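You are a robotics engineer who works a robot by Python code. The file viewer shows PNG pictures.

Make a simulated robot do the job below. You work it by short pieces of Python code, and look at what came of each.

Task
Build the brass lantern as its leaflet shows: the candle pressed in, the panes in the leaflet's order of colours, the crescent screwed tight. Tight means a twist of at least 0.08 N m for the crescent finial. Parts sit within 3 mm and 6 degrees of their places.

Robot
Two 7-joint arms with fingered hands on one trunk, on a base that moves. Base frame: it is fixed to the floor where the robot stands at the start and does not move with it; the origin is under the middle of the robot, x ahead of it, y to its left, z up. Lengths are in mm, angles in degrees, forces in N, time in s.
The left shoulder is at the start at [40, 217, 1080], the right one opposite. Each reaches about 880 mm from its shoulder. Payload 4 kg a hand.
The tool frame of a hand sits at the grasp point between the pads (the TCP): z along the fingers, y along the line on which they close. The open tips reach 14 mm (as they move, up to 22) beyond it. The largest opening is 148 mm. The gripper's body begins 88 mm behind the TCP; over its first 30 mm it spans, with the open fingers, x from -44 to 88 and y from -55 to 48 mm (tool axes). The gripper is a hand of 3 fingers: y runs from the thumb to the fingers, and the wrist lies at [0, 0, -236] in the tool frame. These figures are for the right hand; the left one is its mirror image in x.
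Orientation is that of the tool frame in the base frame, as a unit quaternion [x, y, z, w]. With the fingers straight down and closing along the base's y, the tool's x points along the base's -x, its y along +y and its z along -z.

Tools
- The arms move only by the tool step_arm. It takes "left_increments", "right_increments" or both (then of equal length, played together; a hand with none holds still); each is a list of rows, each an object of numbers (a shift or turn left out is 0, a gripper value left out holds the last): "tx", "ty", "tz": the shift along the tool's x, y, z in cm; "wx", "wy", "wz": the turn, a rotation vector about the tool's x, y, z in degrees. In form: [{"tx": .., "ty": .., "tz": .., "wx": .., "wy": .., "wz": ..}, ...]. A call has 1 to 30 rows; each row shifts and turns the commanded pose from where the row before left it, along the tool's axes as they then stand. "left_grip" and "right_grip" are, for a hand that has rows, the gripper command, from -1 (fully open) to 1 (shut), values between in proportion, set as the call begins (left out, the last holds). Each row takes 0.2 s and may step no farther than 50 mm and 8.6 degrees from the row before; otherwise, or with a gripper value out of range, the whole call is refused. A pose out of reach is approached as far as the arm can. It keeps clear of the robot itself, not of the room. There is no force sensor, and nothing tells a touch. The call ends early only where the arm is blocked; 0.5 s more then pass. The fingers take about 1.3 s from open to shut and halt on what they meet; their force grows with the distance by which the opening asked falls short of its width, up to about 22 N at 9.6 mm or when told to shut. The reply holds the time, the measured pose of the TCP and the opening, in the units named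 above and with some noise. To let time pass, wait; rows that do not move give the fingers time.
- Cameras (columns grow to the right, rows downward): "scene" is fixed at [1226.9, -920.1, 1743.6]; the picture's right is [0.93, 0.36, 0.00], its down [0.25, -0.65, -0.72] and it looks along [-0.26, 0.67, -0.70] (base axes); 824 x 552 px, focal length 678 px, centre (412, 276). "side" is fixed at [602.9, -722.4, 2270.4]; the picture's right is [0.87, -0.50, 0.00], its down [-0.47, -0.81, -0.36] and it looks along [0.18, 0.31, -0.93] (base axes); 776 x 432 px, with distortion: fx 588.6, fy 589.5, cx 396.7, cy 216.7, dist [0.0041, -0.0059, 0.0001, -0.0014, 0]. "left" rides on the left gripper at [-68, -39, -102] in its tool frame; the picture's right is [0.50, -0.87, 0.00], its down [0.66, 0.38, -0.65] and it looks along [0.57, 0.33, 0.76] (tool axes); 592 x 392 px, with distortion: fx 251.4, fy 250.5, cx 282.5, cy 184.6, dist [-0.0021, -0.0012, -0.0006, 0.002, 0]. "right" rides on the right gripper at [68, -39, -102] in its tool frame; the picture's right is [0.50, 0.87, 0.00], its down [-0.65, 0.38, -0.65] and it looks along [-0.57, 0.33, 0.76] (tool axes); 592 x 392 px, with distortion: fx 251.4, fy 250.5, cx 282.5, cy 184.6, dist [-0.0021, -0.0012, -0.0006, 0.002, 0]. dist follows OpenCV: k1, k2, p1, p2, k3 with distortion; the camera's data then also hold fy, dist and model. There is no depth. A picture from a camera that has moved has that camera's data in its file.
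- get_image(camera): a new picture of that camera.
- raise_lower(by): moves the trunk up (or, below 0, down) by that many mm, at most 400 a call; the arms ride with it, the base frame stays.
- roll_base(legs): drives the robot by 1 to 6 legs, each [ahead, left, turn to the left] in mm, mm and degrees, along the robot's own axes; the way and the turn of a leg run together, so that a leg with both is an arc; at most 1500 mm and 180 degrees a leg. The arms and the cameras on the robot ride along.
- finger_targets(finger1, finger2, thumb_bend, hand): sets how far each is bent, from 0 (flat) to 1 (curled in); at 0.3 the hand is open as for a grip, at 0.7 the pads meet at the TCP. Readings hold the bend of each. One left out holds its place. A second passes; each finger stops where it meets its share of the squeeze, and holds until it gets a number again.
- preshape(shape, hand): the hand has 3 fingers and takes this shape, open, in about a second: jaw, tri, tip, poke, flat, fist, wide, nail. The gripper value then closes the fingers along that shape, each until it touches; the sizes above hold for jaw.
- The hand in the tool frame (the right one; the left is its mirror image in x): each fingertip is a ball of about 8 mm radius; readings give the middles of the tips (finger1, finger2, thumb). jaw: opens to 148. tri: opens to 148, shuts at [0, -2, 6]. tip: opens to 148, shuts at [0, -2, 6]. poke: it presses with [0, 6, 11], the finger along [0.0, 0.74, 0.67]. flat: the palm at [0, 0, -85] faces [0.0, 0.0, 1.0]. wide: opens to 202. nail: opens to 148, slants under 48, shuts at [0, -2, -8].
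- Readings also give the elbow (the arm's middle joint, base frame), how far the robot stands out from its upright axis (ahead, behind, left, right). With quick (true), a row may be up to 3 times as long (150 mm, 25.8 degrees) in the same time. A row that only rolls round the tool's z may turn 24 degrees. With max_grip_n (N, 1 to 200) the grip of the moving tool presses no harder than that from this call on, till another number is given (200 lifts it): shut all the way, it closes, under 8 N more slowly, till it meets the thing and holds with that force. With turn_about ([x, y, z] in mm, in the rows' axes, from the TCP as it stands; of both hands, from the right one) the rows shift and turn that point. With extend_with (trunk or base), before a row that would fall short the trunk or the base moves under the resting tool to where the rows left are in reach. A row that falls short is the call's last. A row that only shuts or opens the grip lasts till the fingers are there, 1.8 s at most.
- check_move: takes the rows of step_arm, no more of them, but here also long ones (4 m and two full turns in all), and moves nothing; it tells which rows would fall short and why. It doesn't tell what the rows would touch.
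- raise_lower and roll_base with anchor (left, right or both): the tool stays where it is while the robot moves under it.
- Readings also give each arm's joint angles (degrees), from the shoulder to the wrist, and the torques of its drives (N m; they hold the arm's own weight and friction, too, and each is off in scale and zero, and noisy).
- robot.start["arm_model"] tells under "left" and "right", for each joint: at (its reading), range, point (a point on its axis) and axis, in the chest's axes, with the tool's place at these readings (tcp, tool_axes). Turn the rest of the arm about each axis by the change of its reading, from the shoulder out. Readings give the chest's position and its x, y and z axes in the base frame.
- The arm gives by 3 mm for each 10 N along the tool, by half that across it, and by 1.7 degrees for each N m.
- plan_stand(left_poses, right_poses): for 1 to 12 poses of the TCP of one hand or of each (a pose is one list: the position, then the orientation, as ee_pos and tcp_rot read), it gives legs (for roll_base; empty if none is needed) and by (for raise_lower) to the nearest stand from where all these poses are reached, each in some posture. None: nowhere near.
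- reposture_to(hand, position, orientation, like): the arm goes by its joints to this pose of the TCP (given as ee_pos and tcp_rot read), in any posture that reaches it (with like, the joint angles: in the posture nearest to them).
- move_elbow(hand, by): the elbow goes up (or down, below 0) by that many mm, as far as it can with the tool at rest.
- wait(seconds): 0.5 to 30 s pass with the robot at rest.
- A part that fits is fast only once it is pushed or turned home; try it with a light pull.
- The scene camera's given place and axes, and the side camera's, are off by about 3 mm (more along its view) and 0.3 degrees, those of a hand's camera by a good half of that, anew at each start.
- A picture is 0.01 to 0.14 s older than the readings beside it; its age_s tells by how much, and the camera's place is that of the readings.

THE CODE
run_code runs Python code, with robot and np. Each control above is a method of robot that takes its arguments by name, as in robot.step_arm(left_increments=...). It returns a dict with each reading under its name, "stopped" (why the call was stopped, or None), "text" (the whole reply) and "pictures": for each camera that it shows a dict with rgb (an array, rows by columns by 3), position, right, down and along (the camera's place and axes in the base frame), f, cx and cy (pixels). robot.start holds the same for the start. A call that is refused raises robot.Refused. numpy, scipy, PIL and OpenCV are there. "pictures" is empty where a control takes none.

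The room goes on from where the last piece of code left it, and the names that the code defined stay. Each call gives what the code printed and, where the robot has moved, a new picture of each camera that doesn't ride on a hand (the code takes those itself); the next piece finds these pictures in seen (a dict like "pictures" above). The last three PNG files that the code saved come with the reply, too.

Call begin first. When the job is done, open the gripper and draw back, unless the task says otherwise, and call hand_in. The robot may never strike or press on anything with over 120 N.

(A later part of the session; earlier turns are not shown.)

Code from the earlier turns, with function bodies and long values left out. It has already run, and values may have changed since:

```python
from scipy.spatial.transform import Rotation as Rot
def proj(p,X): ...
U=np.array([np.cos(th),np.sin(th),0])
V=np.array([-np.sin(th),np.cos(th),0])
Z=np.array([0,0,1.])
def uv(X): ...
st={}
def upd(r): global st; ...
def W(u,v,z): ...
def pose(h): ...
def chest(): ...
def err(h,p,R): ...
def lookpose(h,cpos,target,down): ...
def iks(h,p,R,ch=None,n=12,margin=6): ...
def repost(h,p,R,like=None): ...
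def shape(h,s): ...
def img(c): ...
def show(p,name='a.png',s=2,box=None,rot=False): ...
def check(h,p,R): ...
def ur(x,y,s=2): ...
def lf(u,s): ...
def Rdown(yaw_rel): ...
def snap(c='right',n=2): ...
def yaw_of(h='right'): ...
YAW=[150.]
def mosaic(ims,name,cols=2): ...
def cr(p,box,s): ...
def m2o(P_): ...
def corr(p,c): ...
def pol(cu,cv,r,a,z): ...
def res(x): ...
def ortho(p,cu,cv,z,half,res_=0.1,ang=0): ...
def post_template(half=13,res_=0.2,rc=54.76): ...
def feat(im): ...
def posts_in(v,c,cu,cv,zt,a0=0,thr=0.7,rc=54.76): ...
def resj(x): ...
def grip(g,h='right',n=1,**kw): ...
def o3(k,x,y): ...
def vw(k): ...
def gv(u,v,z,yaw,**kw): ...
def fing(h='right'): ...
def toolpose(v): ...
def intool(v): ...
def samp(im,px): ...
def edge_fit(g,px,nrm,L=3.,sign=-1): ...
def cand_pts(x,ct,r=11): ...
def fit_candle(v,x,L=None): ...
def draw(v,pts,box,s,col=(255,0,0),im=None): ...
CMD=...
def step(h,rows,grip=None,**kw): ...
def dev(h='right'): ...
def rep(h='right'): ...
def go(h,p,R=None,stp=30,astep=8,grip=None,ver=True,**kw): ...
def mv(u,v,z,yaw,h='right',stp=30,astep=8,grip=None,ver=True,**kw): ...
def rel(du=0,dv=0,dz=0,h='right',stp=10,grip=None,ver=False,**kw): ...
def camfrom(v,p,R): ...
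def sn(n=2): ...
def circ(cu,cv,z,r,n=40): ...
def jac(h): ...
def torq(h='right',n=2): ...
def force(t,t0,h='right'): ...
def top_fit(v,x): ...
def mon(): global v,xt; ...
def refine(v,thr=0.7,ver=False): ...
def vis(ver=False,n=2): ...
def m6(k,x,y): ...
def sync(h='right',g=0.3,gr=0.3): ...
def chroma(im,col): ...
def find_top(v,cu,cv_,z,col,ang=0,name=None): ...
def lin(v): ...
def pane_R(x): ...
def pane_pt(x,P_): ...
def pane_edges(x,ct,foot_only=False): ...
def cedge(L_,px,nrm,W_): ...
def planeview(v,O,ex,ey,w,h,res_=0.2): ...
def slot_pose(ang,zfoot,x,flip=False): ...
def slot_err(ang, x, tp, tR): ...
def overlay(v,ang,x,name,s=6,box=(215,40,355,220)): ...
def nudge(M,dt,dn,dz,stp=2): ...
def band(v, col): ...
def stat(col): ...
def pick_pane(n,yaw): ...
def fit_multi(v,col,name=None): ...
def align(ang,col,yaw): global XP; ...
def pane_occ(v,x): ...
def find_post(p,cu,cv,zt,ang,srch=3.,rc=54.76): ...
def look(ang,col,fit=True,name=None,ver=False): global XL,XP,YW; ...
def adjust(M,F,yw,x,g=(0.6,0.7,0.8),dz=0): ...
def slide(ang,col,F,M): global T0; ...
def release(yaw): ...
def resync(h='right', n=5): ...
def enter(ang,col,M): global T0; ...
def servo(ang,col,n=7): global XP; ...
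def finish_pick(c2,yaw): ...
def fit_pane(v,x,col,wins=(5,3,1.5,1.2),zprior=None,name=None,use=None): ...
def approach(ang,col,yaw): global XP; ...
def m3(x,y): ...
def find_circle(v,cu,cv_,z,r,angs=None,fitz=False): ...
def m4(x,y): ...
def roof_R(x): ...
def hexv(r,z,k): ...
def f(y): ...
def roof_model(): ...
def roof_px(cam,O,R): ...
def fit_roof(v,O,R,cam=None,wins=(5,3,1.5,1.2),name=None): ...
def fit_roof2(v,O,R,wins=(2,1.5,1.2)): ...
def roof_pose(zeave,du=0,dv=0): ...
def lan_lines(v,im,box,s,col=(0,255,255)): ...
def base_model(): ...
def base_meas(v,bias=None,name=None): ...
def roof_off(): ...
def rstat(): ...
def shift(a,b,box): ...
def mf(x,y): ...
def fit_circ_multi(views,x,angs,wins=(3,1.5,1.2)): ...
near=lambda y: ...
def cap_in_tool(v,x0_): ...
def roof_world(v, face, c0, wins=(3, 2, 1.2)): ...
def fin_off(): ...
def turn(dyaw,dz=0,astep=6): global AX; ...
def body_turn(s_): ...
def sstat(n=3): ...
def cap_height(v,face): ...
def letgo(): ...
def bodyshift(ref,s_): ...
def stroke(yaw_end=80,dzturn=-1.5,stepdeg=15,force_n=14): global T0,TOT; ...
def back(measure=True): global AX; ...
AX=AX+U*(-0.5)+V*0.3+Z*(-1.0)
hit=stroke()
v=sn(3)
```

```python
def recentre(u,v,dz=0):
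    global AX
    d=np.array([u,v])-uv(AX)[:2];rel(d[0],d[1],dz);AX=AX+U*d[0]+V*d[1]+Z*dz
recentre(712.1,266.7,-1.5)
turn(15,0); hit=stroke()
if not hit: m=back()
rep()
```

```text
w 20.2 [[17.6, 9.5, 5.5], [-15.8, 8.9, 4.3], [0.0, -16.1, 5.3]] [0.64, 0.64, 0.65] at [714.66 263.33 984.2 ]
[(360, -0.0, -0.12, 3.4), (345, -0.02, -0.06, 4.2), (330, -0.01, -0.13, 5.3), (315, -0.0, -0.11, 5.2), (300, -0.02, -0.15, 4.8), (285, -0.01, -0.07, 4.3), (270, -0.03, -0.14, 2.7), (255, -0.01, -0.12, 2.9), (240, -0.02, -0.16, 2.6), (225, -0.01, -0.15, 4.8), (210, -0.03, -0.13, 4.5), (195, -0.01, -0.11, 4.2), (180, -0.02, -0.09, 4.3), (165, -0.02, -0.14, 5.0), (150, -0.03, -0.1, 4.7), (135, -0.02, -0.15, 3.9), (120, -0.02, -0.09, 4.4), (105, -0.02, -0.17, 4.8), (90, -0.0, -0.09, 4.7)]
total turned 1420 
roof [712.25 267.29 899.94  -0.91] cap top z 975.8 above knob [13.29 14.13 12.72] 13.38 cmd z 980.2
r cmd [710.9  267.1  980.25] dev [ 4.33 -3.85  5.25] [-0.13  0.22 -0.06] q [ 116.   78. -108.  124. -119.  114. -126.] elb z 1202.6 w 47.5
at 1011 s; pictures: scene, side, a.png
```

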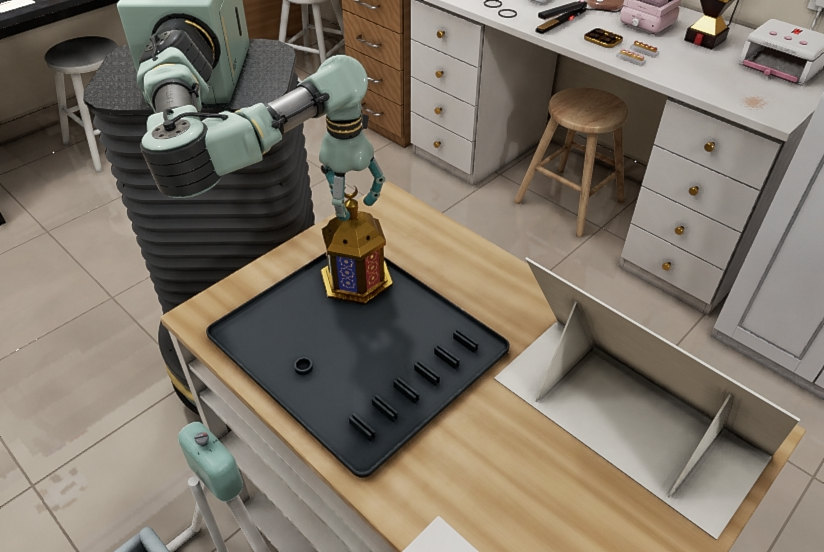

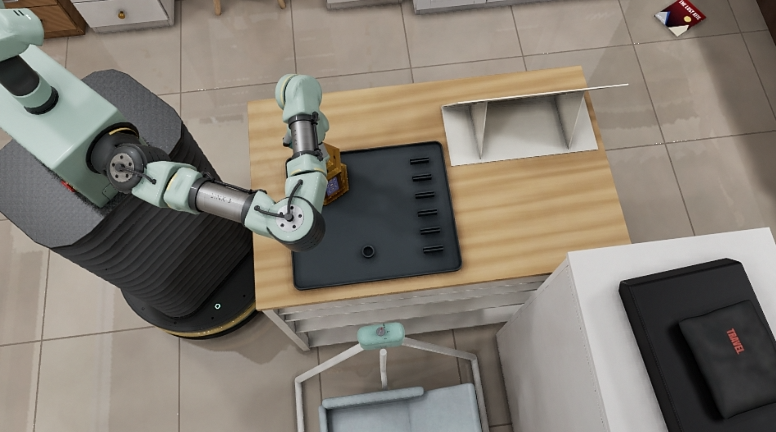

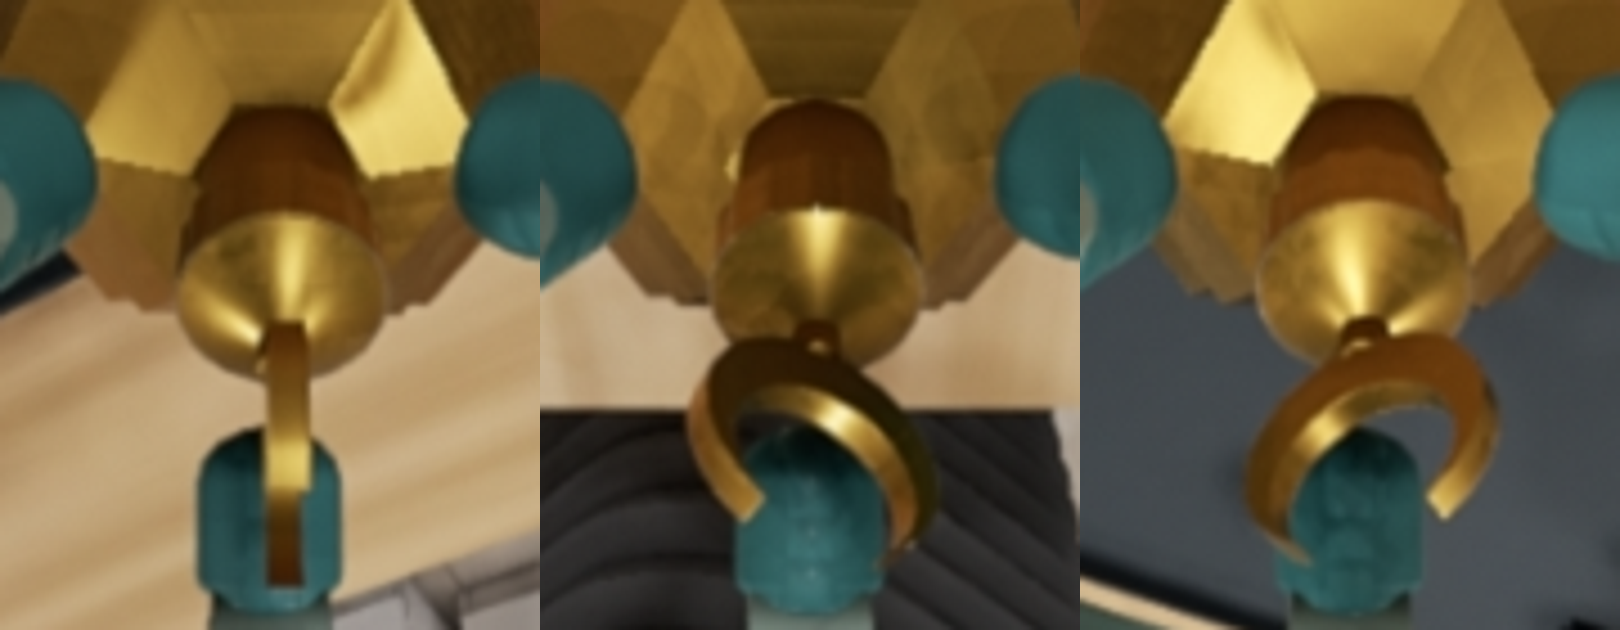

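```python
def rebase():
    global AX
    ds=[]
    for i in range(5):upd(robot.wait(seconds=0.5));ds.append(pose('right')[0]-CMD['right'][0])
    d=np.mean(ds,0);CMD['right'][0]=CMD['right'][0]+d;AX=AX+d;print('rebased by',uv(d));return uv(d)
d=rebase()
recentre(712.2+d[0],267.2+d[1],-3.5)
v=sn(3);y,q,hh=cap_height(v,YAW[0]+120);print(y,q,hh,'AX',uv(AX));rep()
turn(15,0); hit=stroke()
if not hit: m=back()
rep()
```

```text
rebased by [ 4.3  -3.87  5.25]
[716.09 264.65 905.16  -0.68] [980.67  -0.1 ] 13.013987835432772 AX [716.5  263.33 979.7 ]
r cmd [715.3  263.73 982.  ] dev [0.11 0.89 0.  ] [-0.13  0.22 -0.21] q [ 116.   78. -109.  124. -119.  113. -126.] elb z 1202.3 w 47.5
w 19.3 [[14.7, 9.1, 5.7], [-16.2, 10.0, 5.6], [-0.3, -16.6, 6.1]] [0.65, 0.65, 0.65] at [715.11 263.52 983.4 ]
[(360, -0.01, -0.07, 1.5), (345, -0.02, 0.01, 1.6), (330, -0.02, 0.13, 0.9), (315, -0.86, 0.24, 1.0), (300, -3.69, 0.08, 0.7)]
total turned 1495 lantern follows
r cmd [716.24 264.57 981.69] dev [1.1  0.34 0.71] [-0.15  0.05  0.31] q [ 110.   78. -103.  124. -121.  115.  -67.] elb z 1200.3 w 19.2
at 1026 s; pictures: scene, side
```

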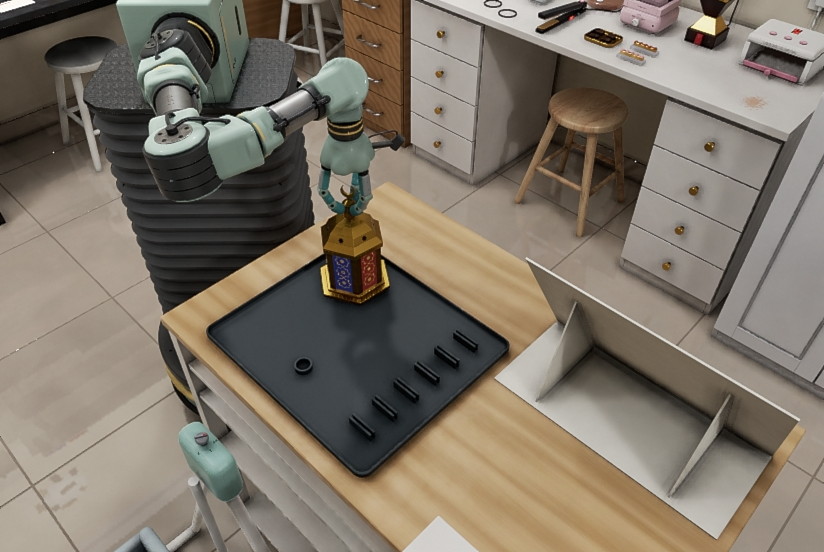

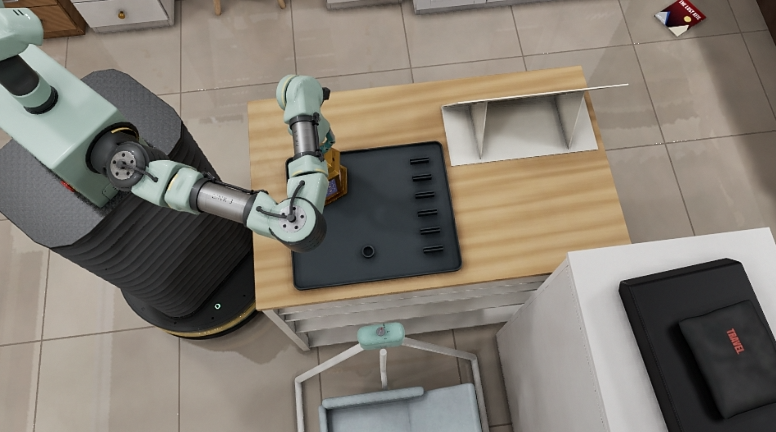

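```python
ts=[]
for i in range(12):upd(robot.wait(seconds=0.5));ts.append(st['right_joint torques'][6])
print(ts,np.mean(ts),np.std(ts))
v=sn(3);print(roof_world(v,YAW[0]+120-10,uv(AX)[:2],wins=(5,3,2,1.2)));fing()
show(v,(180,60,400,280),4,'a.png') if False else mosaic([cr(v,(170,40,410,280),4)],'a.png',1)
print(st['right_joint torques'])
```

```text
[0.05, 0.02, -0.04, 0.07, -0.06, -0.04, -0.11, -0.14, -0.05, -0.12, -0.09, -0.11] -0.051666666666666666 0.06542595475463507
(array([713.49, 262.28, 905.02,   1.22]), np.float64(0.5676435621445062))
w 19.2 [[11.8, 7.2, 6.2], [-15.6, 12.7, 5.0], [-0.9, -17.8, 5.8]] [0.67, 0.64, 0.64] at [717.69 263.86 982.2 ]
[9.74, -3.77, 5.69, 0.06, 0.52, -0.22, -0.11]
at 1032 s; pictures: scene, side, a.png
```

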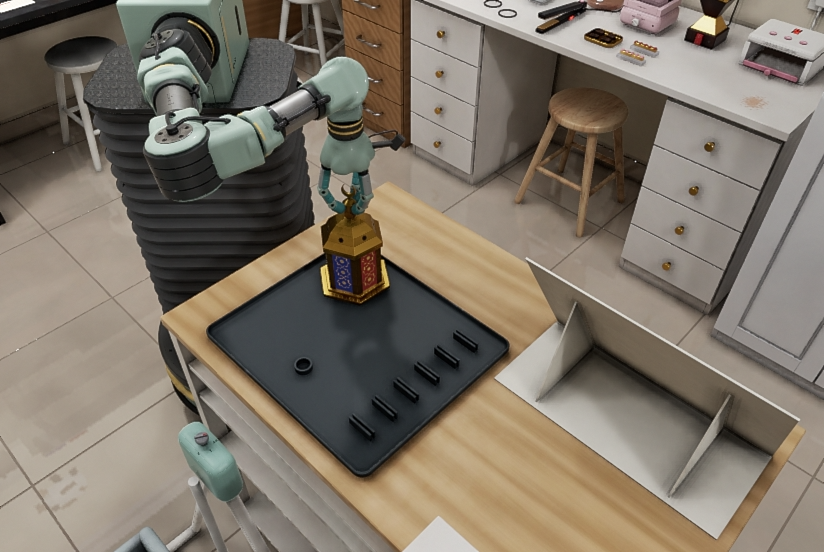

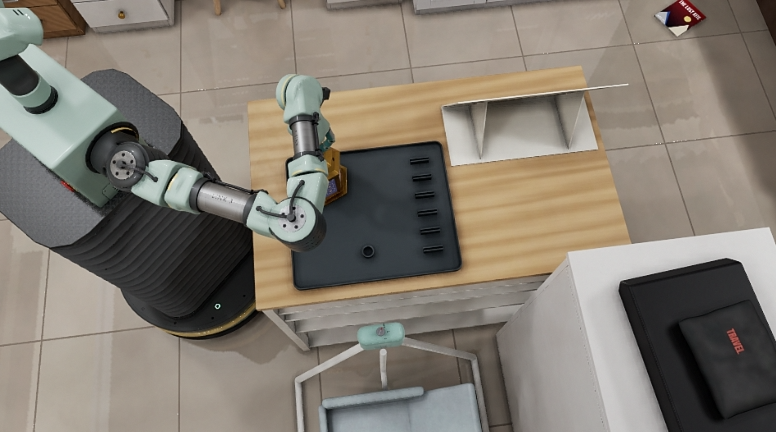

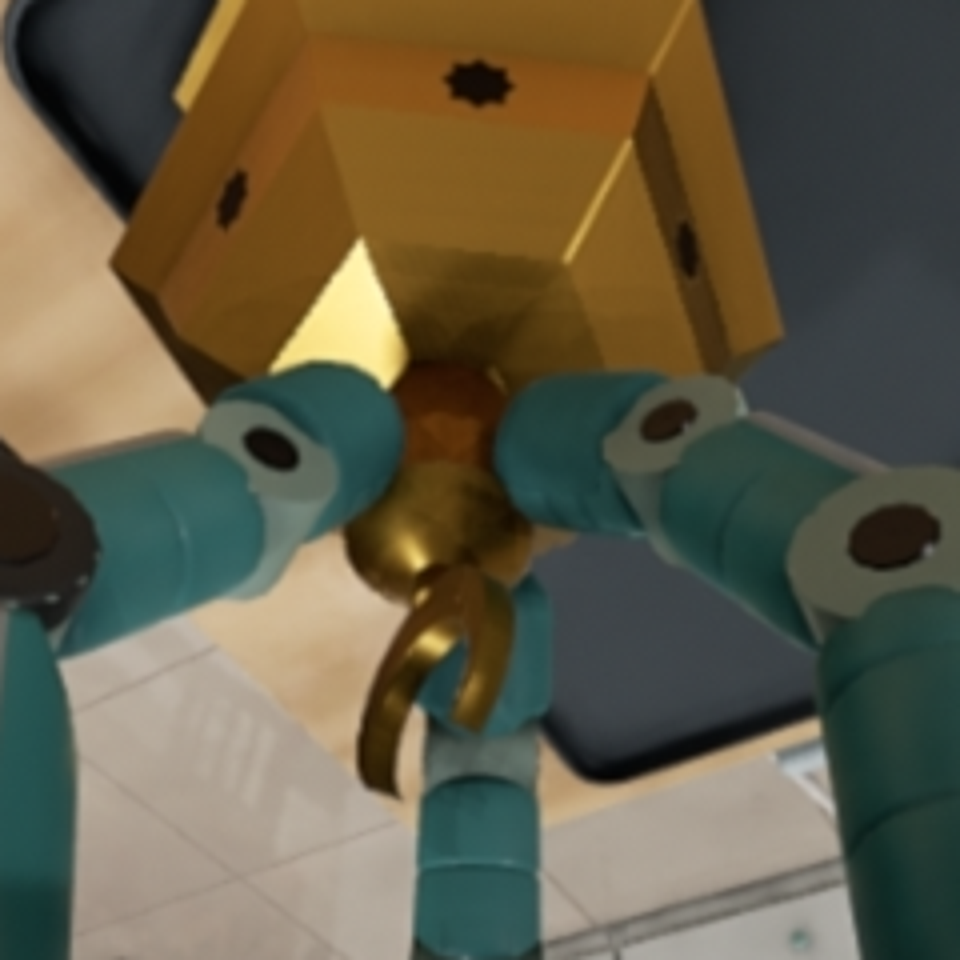

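```python
base7=np.mean(ts[-6:]);print('baseline',base7)
v0=sn(3);ref=snap('scene',3);log=[]
for i in range(6):
    turn(-4,0,astep=5);t=st['right_joint torques'][6]
    s=snap('scene',1);t2=st['right_joint torques'][6];b=bodyshift(ref,s)
    log.append((round(YAW[0]),t,t2,round(float(b[0]),2)))
    if abs(b[0])>1.2:break
print(log);fing();rep()
v1=sn(3);mosaic([cr(v0,(190,40,390,280),4),cr(v1,(190,40,390,280),4)],'a.png',2)
```

```text
baseline -0.10333333333333333
[(296, 0.04, 0.04, -0.01), (292, -0.06, -0.06, 0.01), (288, 0.07, 0.07, 0.03), (284, 0.08, 0.08, -0.02), (280, 0.14, 0.14, -0.05), (276, 0.18, 0.18, -0.13)]
w 19.2 [[13.8, 5.3, 5.7], [-10.4, 16.2, 5.4], [0.2, -18.3, 6.0]] [0.67, 0.65, 0.65] at [716.72 264.86 982.1 ]
r cmd [716.77 264.57 981.69] dev [-0.05  0.3   0.41] [-0.25  0.05  0.4 ] q [ 108.   78. -100.  124. -121.  116.  -43.] elb z 1198.3 w 19.2
at 1037 s; pictures: scene, side, a.png
```

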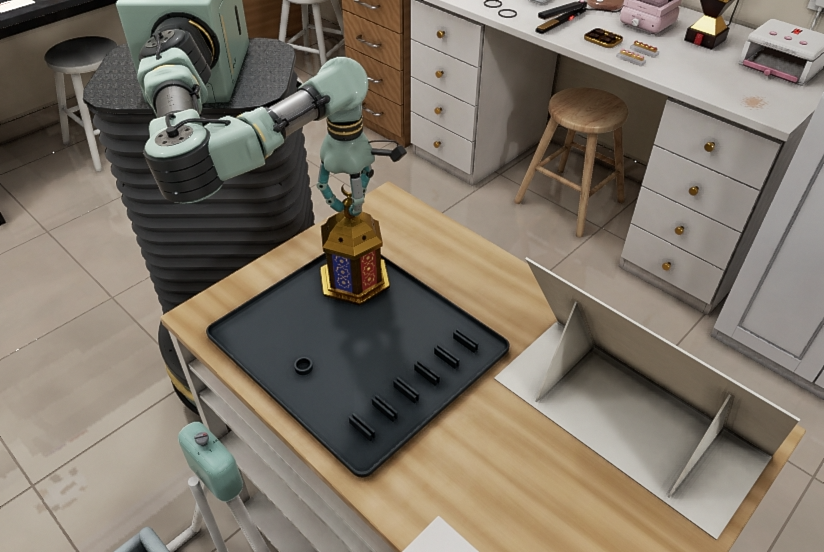

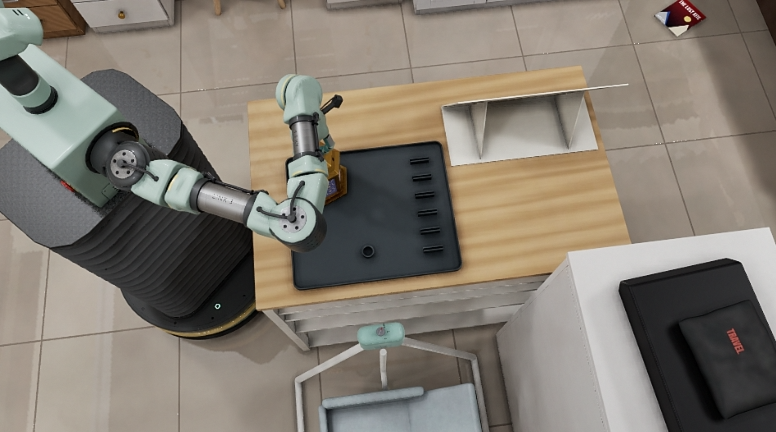

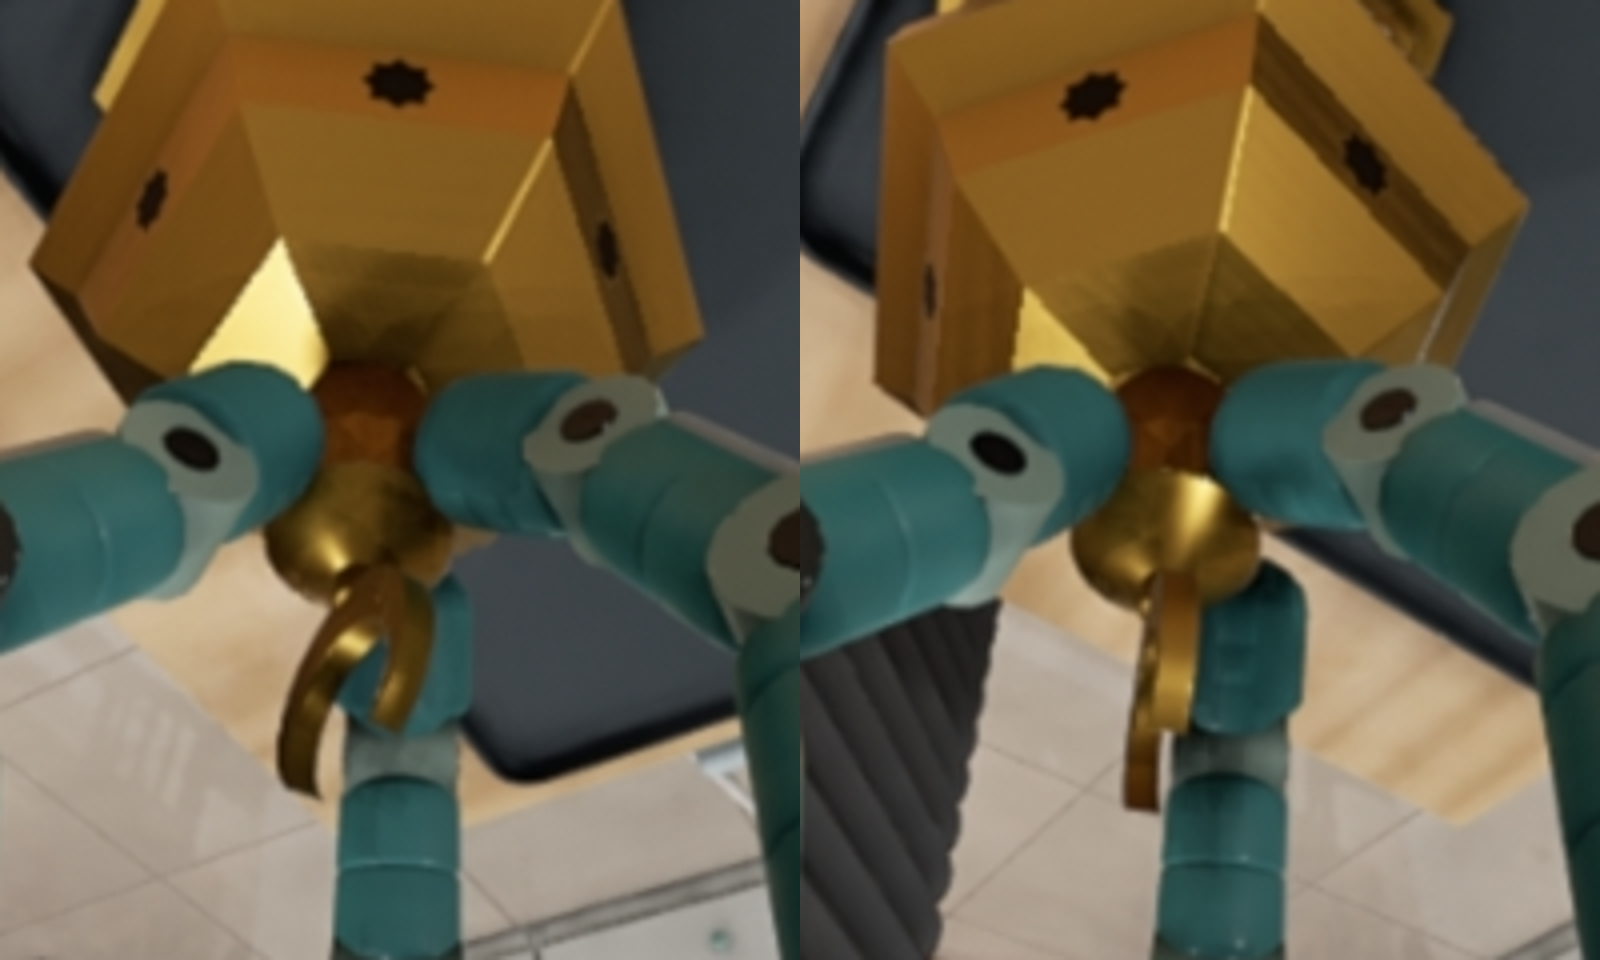

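```python
grip(1,max_grip_n=5);upd(robot.wait(seconds=1.0));grip(0.35);upd(robot.wait(seconds=0.8));fing()
ts2=[]
for i in range(6):upd(robot.wait(seconds=0.5));ts2.append(st['right_joint torques'][6])
print('free t7',np.mean(ts2))
v2=sn(3)
grip(0.1);upd(robot.wait(seconds=0.5));fing()
rel(0,0,30,stp=6);rel(0,0,60,stp=15);rep()
v3=sn(3)
mosaic([cr(v2,(190,40,390,280),4),cr(v3,(190,40,390,280),4)],'a.png',2)
```

```text
w 47.6 [[28.0, 15.8, 5.3], [-28.1, 16.1, 5.1], [-0.4, -31.9, 6.0]] [0.57, 0.57, 0.57] at [716.48 264.65 982.2 ]
free t7 -0.19833333333333333
w 65.9 [[36.5, 19.9, 5.3], [-35.3, 21.2, 5.7], [0.0, -41.5, 6.1]] [0.52, 0.52, 0.52] at [716.48 264.65 982.1 ]
r cmd [ 716.77  264.57 1071.69] dev [-0.64  0.91 -0.39] [-0.11 -0.03 -0.05] q [ 125.   73.  -99.  117. -121.  136.  -55.] elb z 1220.3 w 65.9
at 1049 s; pictures: scene, side, a.png
```

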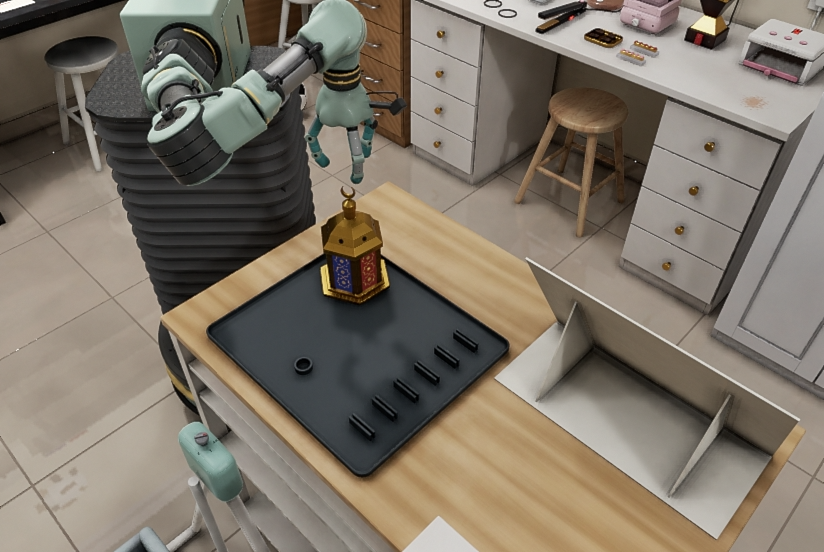

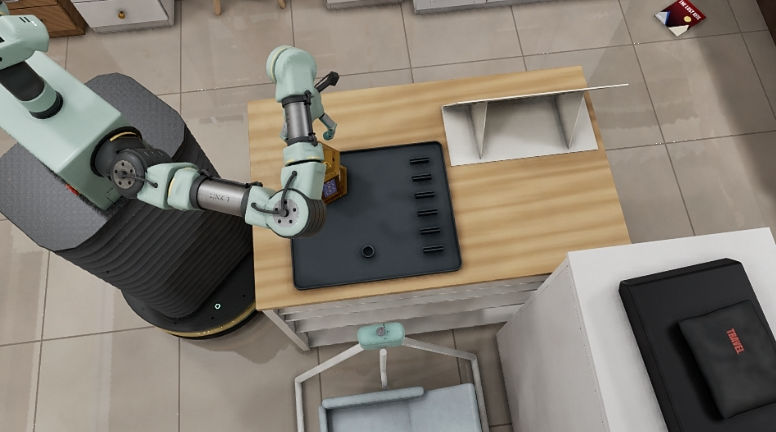

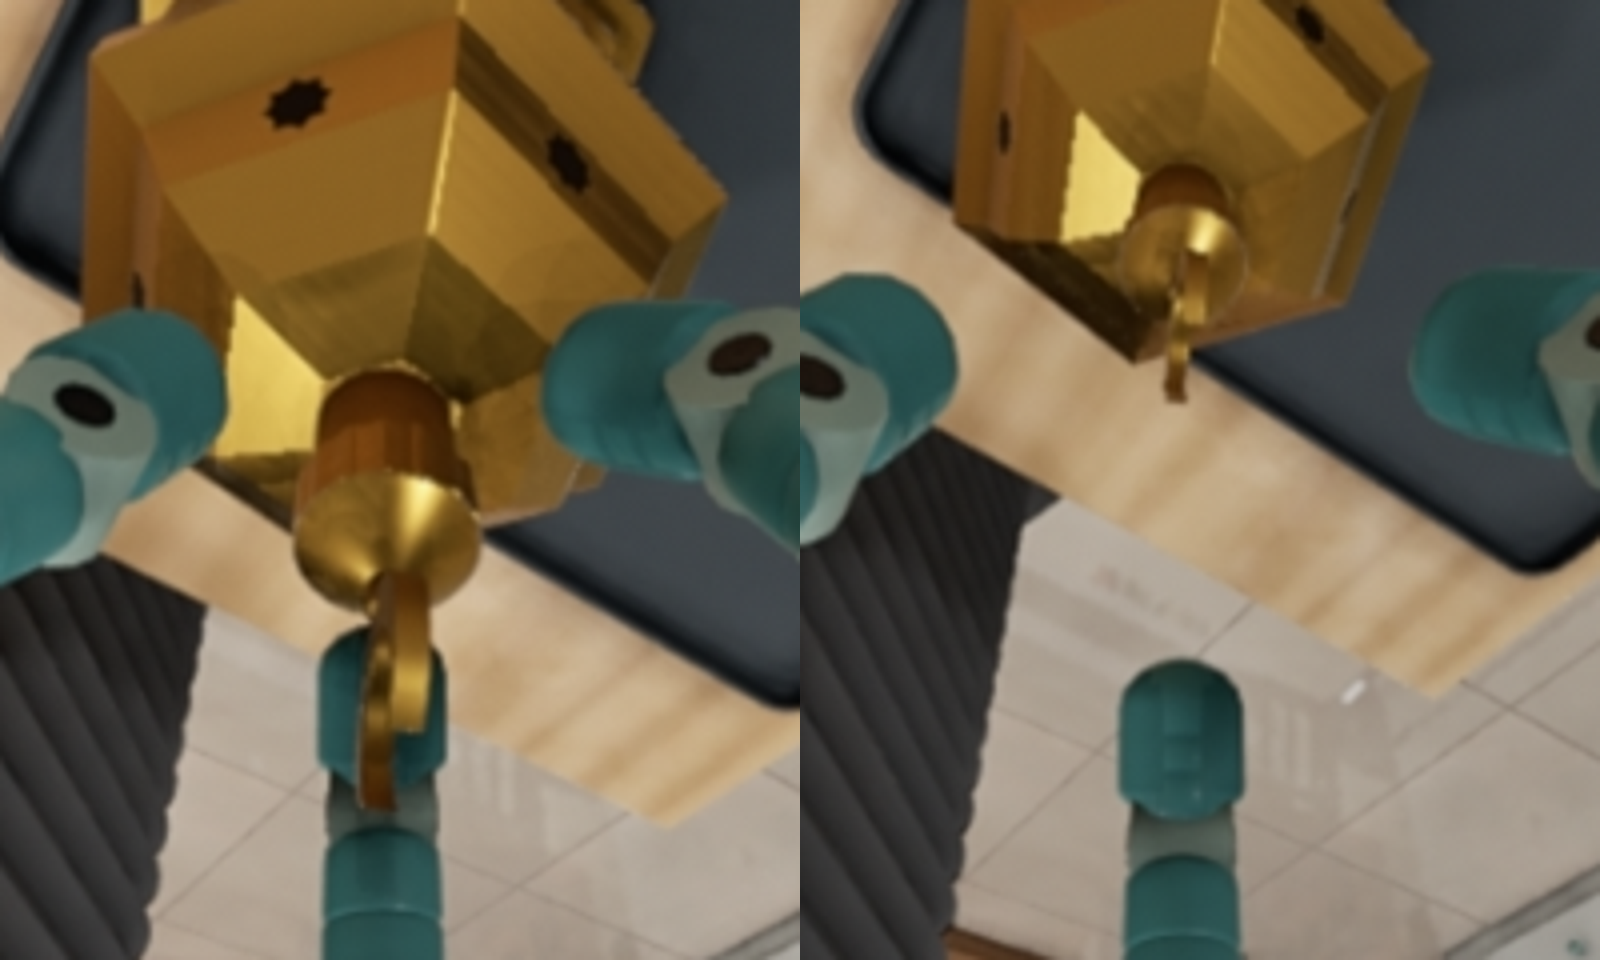

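```python
rel(0,0,20)
mv(760,90,1085,190)
cpos=W(790,10,985);tg=W(716,264,985)
a=tg-cpos;a/=np.linalg.norm(a)
a=Rot.from_rotvec(np.radians(-24)*Z).as_matrix()@a
a=a*np.cos(np.radians(22))-Z*np.sin(np.radians(22))
p,R=lookpose('right',cpos,cpos+a*200,Z)
print(uv(p),uv(R[:,2]),uv(R[:,1]),np.linalg.norm(uv(p)[:2]-[716,264]))
check('right',p,R)
```

```text
r cmd [ 760.   90. 1085.] dev [-12.77  60.     2.4 ] [ 0.2  -0.11 27.17] q [ 168.   87. -135.  113. -149.  166.  -39.] elb z 1182.0 w 65.9
[806.24 124.26 929.49] [ 0.06  0.45 -0.89] [-0.8   0.56  0.23] 166.3470575684154
every row is in reach
right fingertips at the last pose, as now bent (base frame): [[749.0, -200.0, 914.0], [808.0, -171.0, 942.0], [811.0, -236.0, 915.0]]
at 1052 s; pictures: scene, side
```

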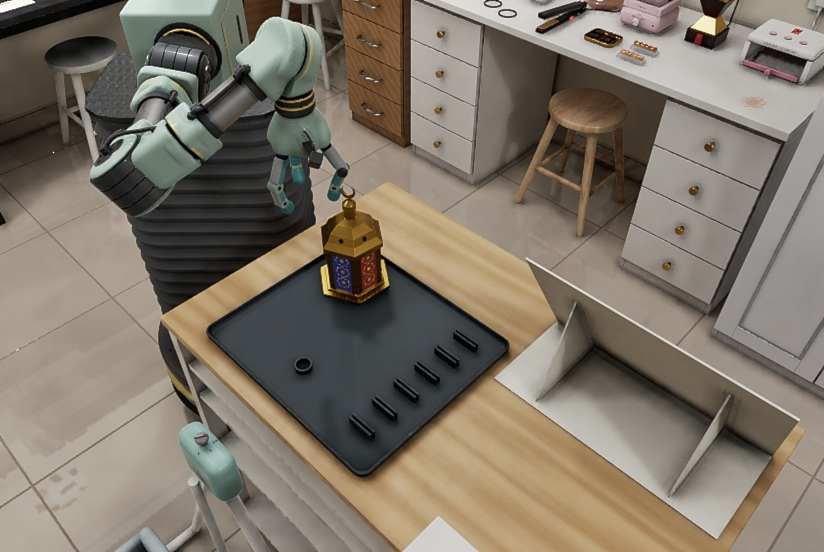

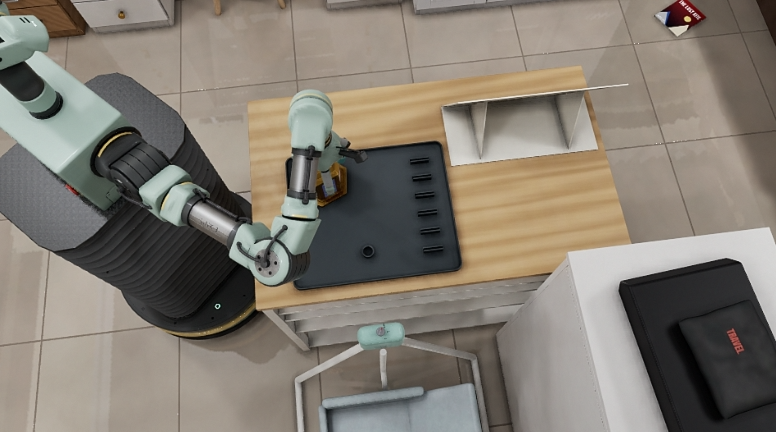

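```python
resync(); rep()
p1=p+Z*110
check('right',p1,R)
r=go('right',p1,R,stp=20,astep=6)
if np.linalg.norm(dev()[0])<5:
    check('right',p,R)
```

```text
r cmd [ 746.23  149.13 1087.32] dev [ 0.17 -0.47 -0.02] [-0.05 -0.05  0.18] q [ 170.   87. -137.  113. -149.  165.  -39.] elb z 1186.0 w 65.9
every row is in reach
right fingertips at the last pose, as now bent (base frame): [[751.0, -198.0, 1024.0], [809.0, -170.0, 1052.0], [812.0, -235.0, 1024.0]]
r cmd [ 806.24  124.26 1039.49] dev [ 0.81 -0.09  0.11] [-0.2   0.27  0.08] q [ 148.  106. -111.  102. -129.  133.   39.] elb z 1082.6 w 65.9
every row is in reach
right fingertips at the last pose, as now bent (base frame): [[750.0, -199.0, 914.0], [809.0, -170.0, 942.0], [812.0, -235.0, 915.0]]
at 1061 s; pictures: scene, side
```

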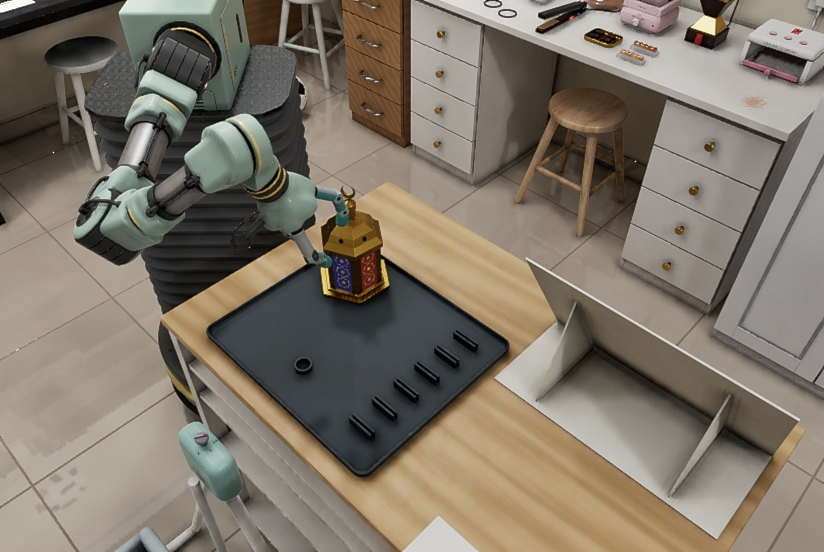

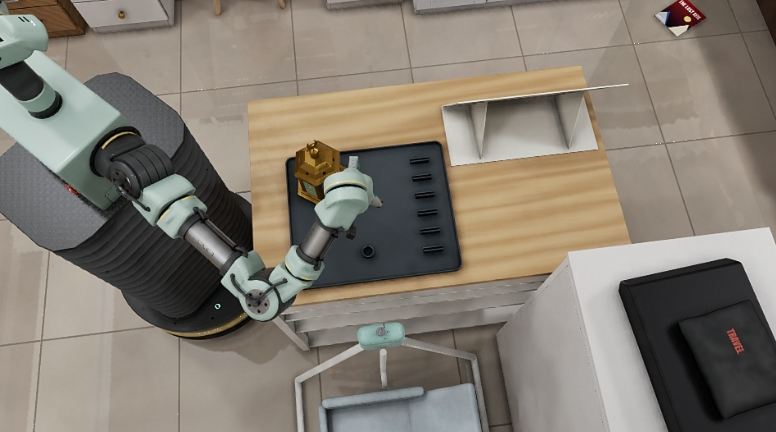

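```python
print(uv(np.array(st['right_elbow'])))
go('right',p+Z*55,R,stp=15);print(uv(np.array(st['right_elbow'])))
if st['right_elbow'][2]>1000: go('right',p,R,stp=15);print(uv(np.array(st['right_elbow'])))
upd(robot.wait(seconds=0.5));v=sn(6)
show(v,'a.png',2,rot=True)
c=proj(v,np.array([W(716,264,965)]))[0];print(c)
show(v,'b.png',7,box=(c[0]-70,c[1]-75,c[0]+70,c[1]+70),rot=True)
```

```text
[ 605.39 -113.05 1082.6 ]
r cmd [806.24 124.26 984.49] dev [-0.83 -0.57  0.91] [-0.2   0.27  0.08] q [ 147.  111. -116.  105. -127.  124.   42.] elb z 1057.4 w 65.9
[ 586.93 -118.46 1057.4 ]
r cmd [806.24 124.26 929.49] dev [-0.65  0.27  0.11] [-0.04  0.25  0.08] q [ 148.  115. -123.  105. -127.  117.   42.] elb z 1031.6 w 65.9
[ 577.53 -125.21 1031.6 ]
[399.67 262.45]
at 1064 s; pictures: scene, side, a.png, b.png
```

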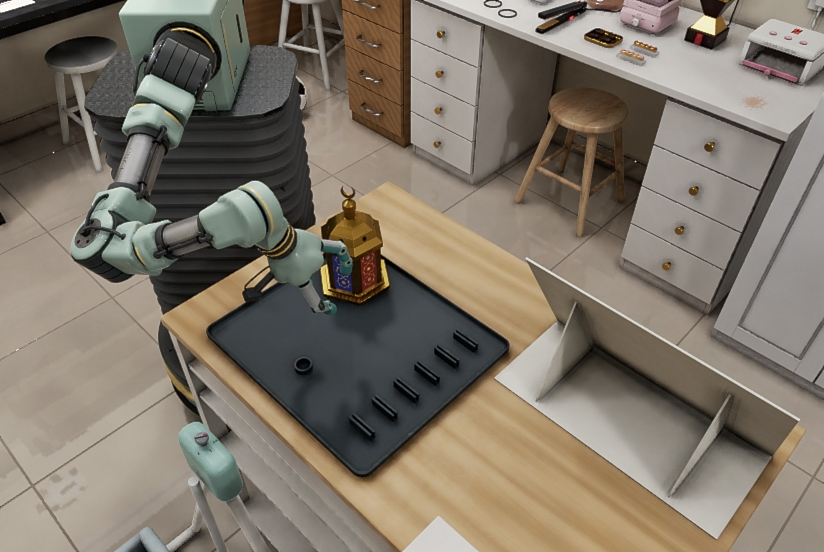

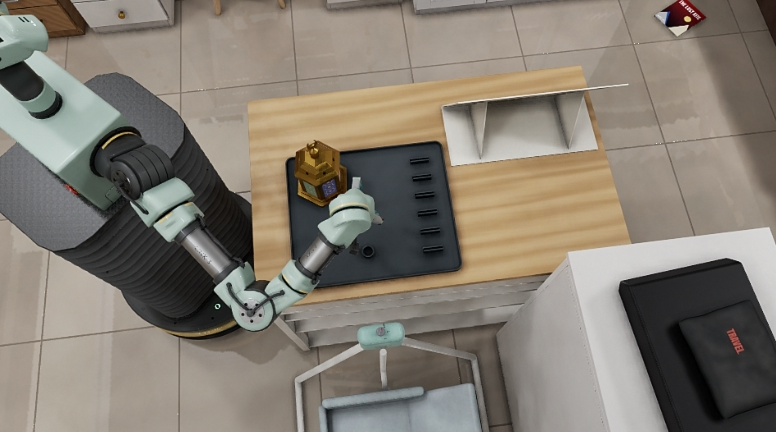

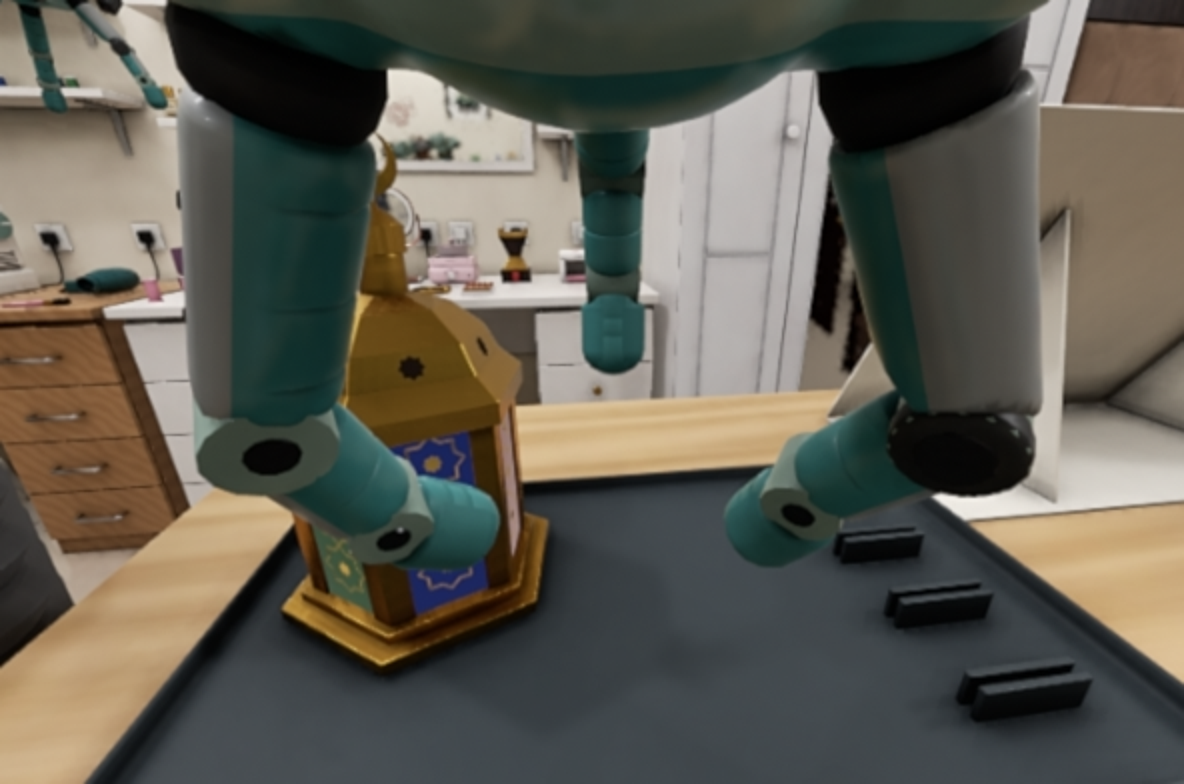

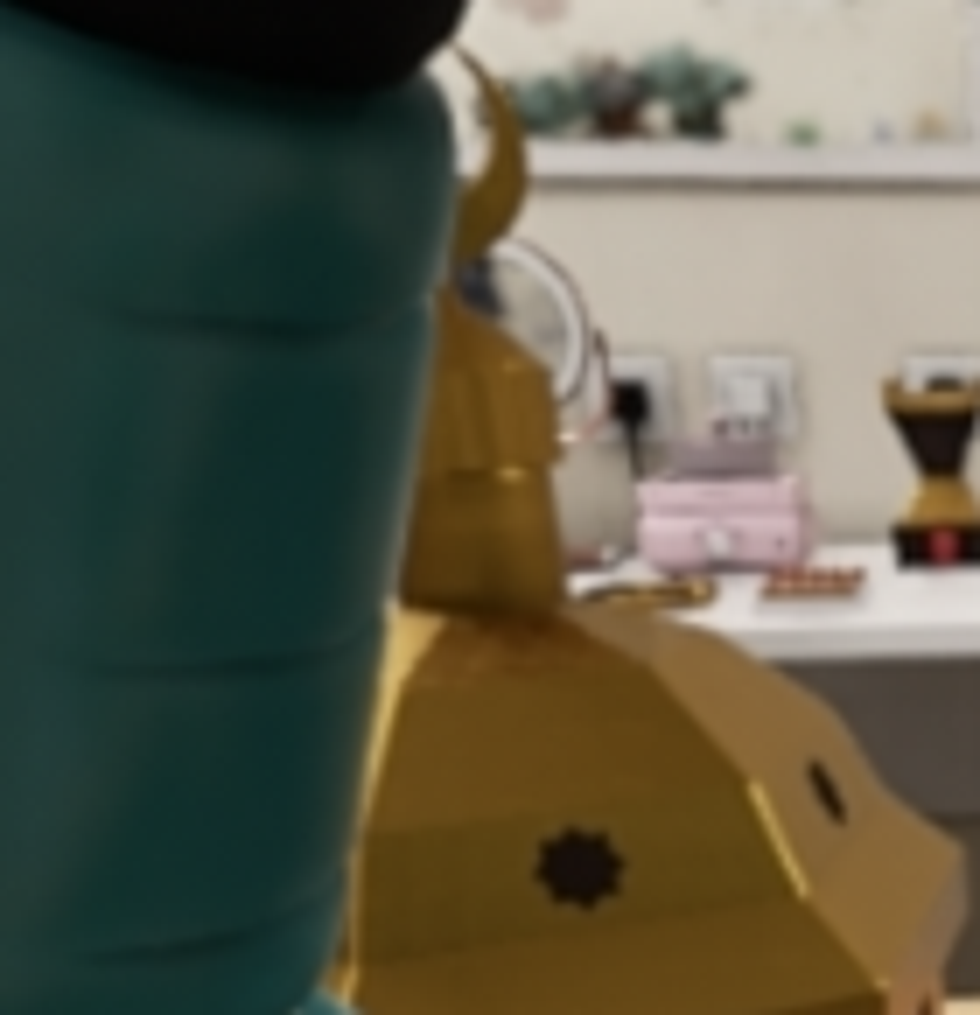

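```python
rel(0,-25,0,stp=15);rel(-50,0,-12,stp=15);rep()
upd(robot.wait(seconds=0.5));v=sn(6)
show(v,'a.png',2,rot=True)
c=proj(v,np.array([W(716,264,965)]))[0];print(c)
show(v,'b.png',7,box=(c[0]-70,c[1]-95,c[0]+70,c[1]+60),rot=True)
```

```text
r cmd [756.24  99.26 917.49] dev [-1.9  -1.38  1.71] [-0.06  0.1   0.04] q [ 140.  123. -114.  114. -129.  121.   40.] elb z 1008.3 w 65.9
[344.   276.96]
at 1067 s; pictures: scene, side, a.png, b.png
```

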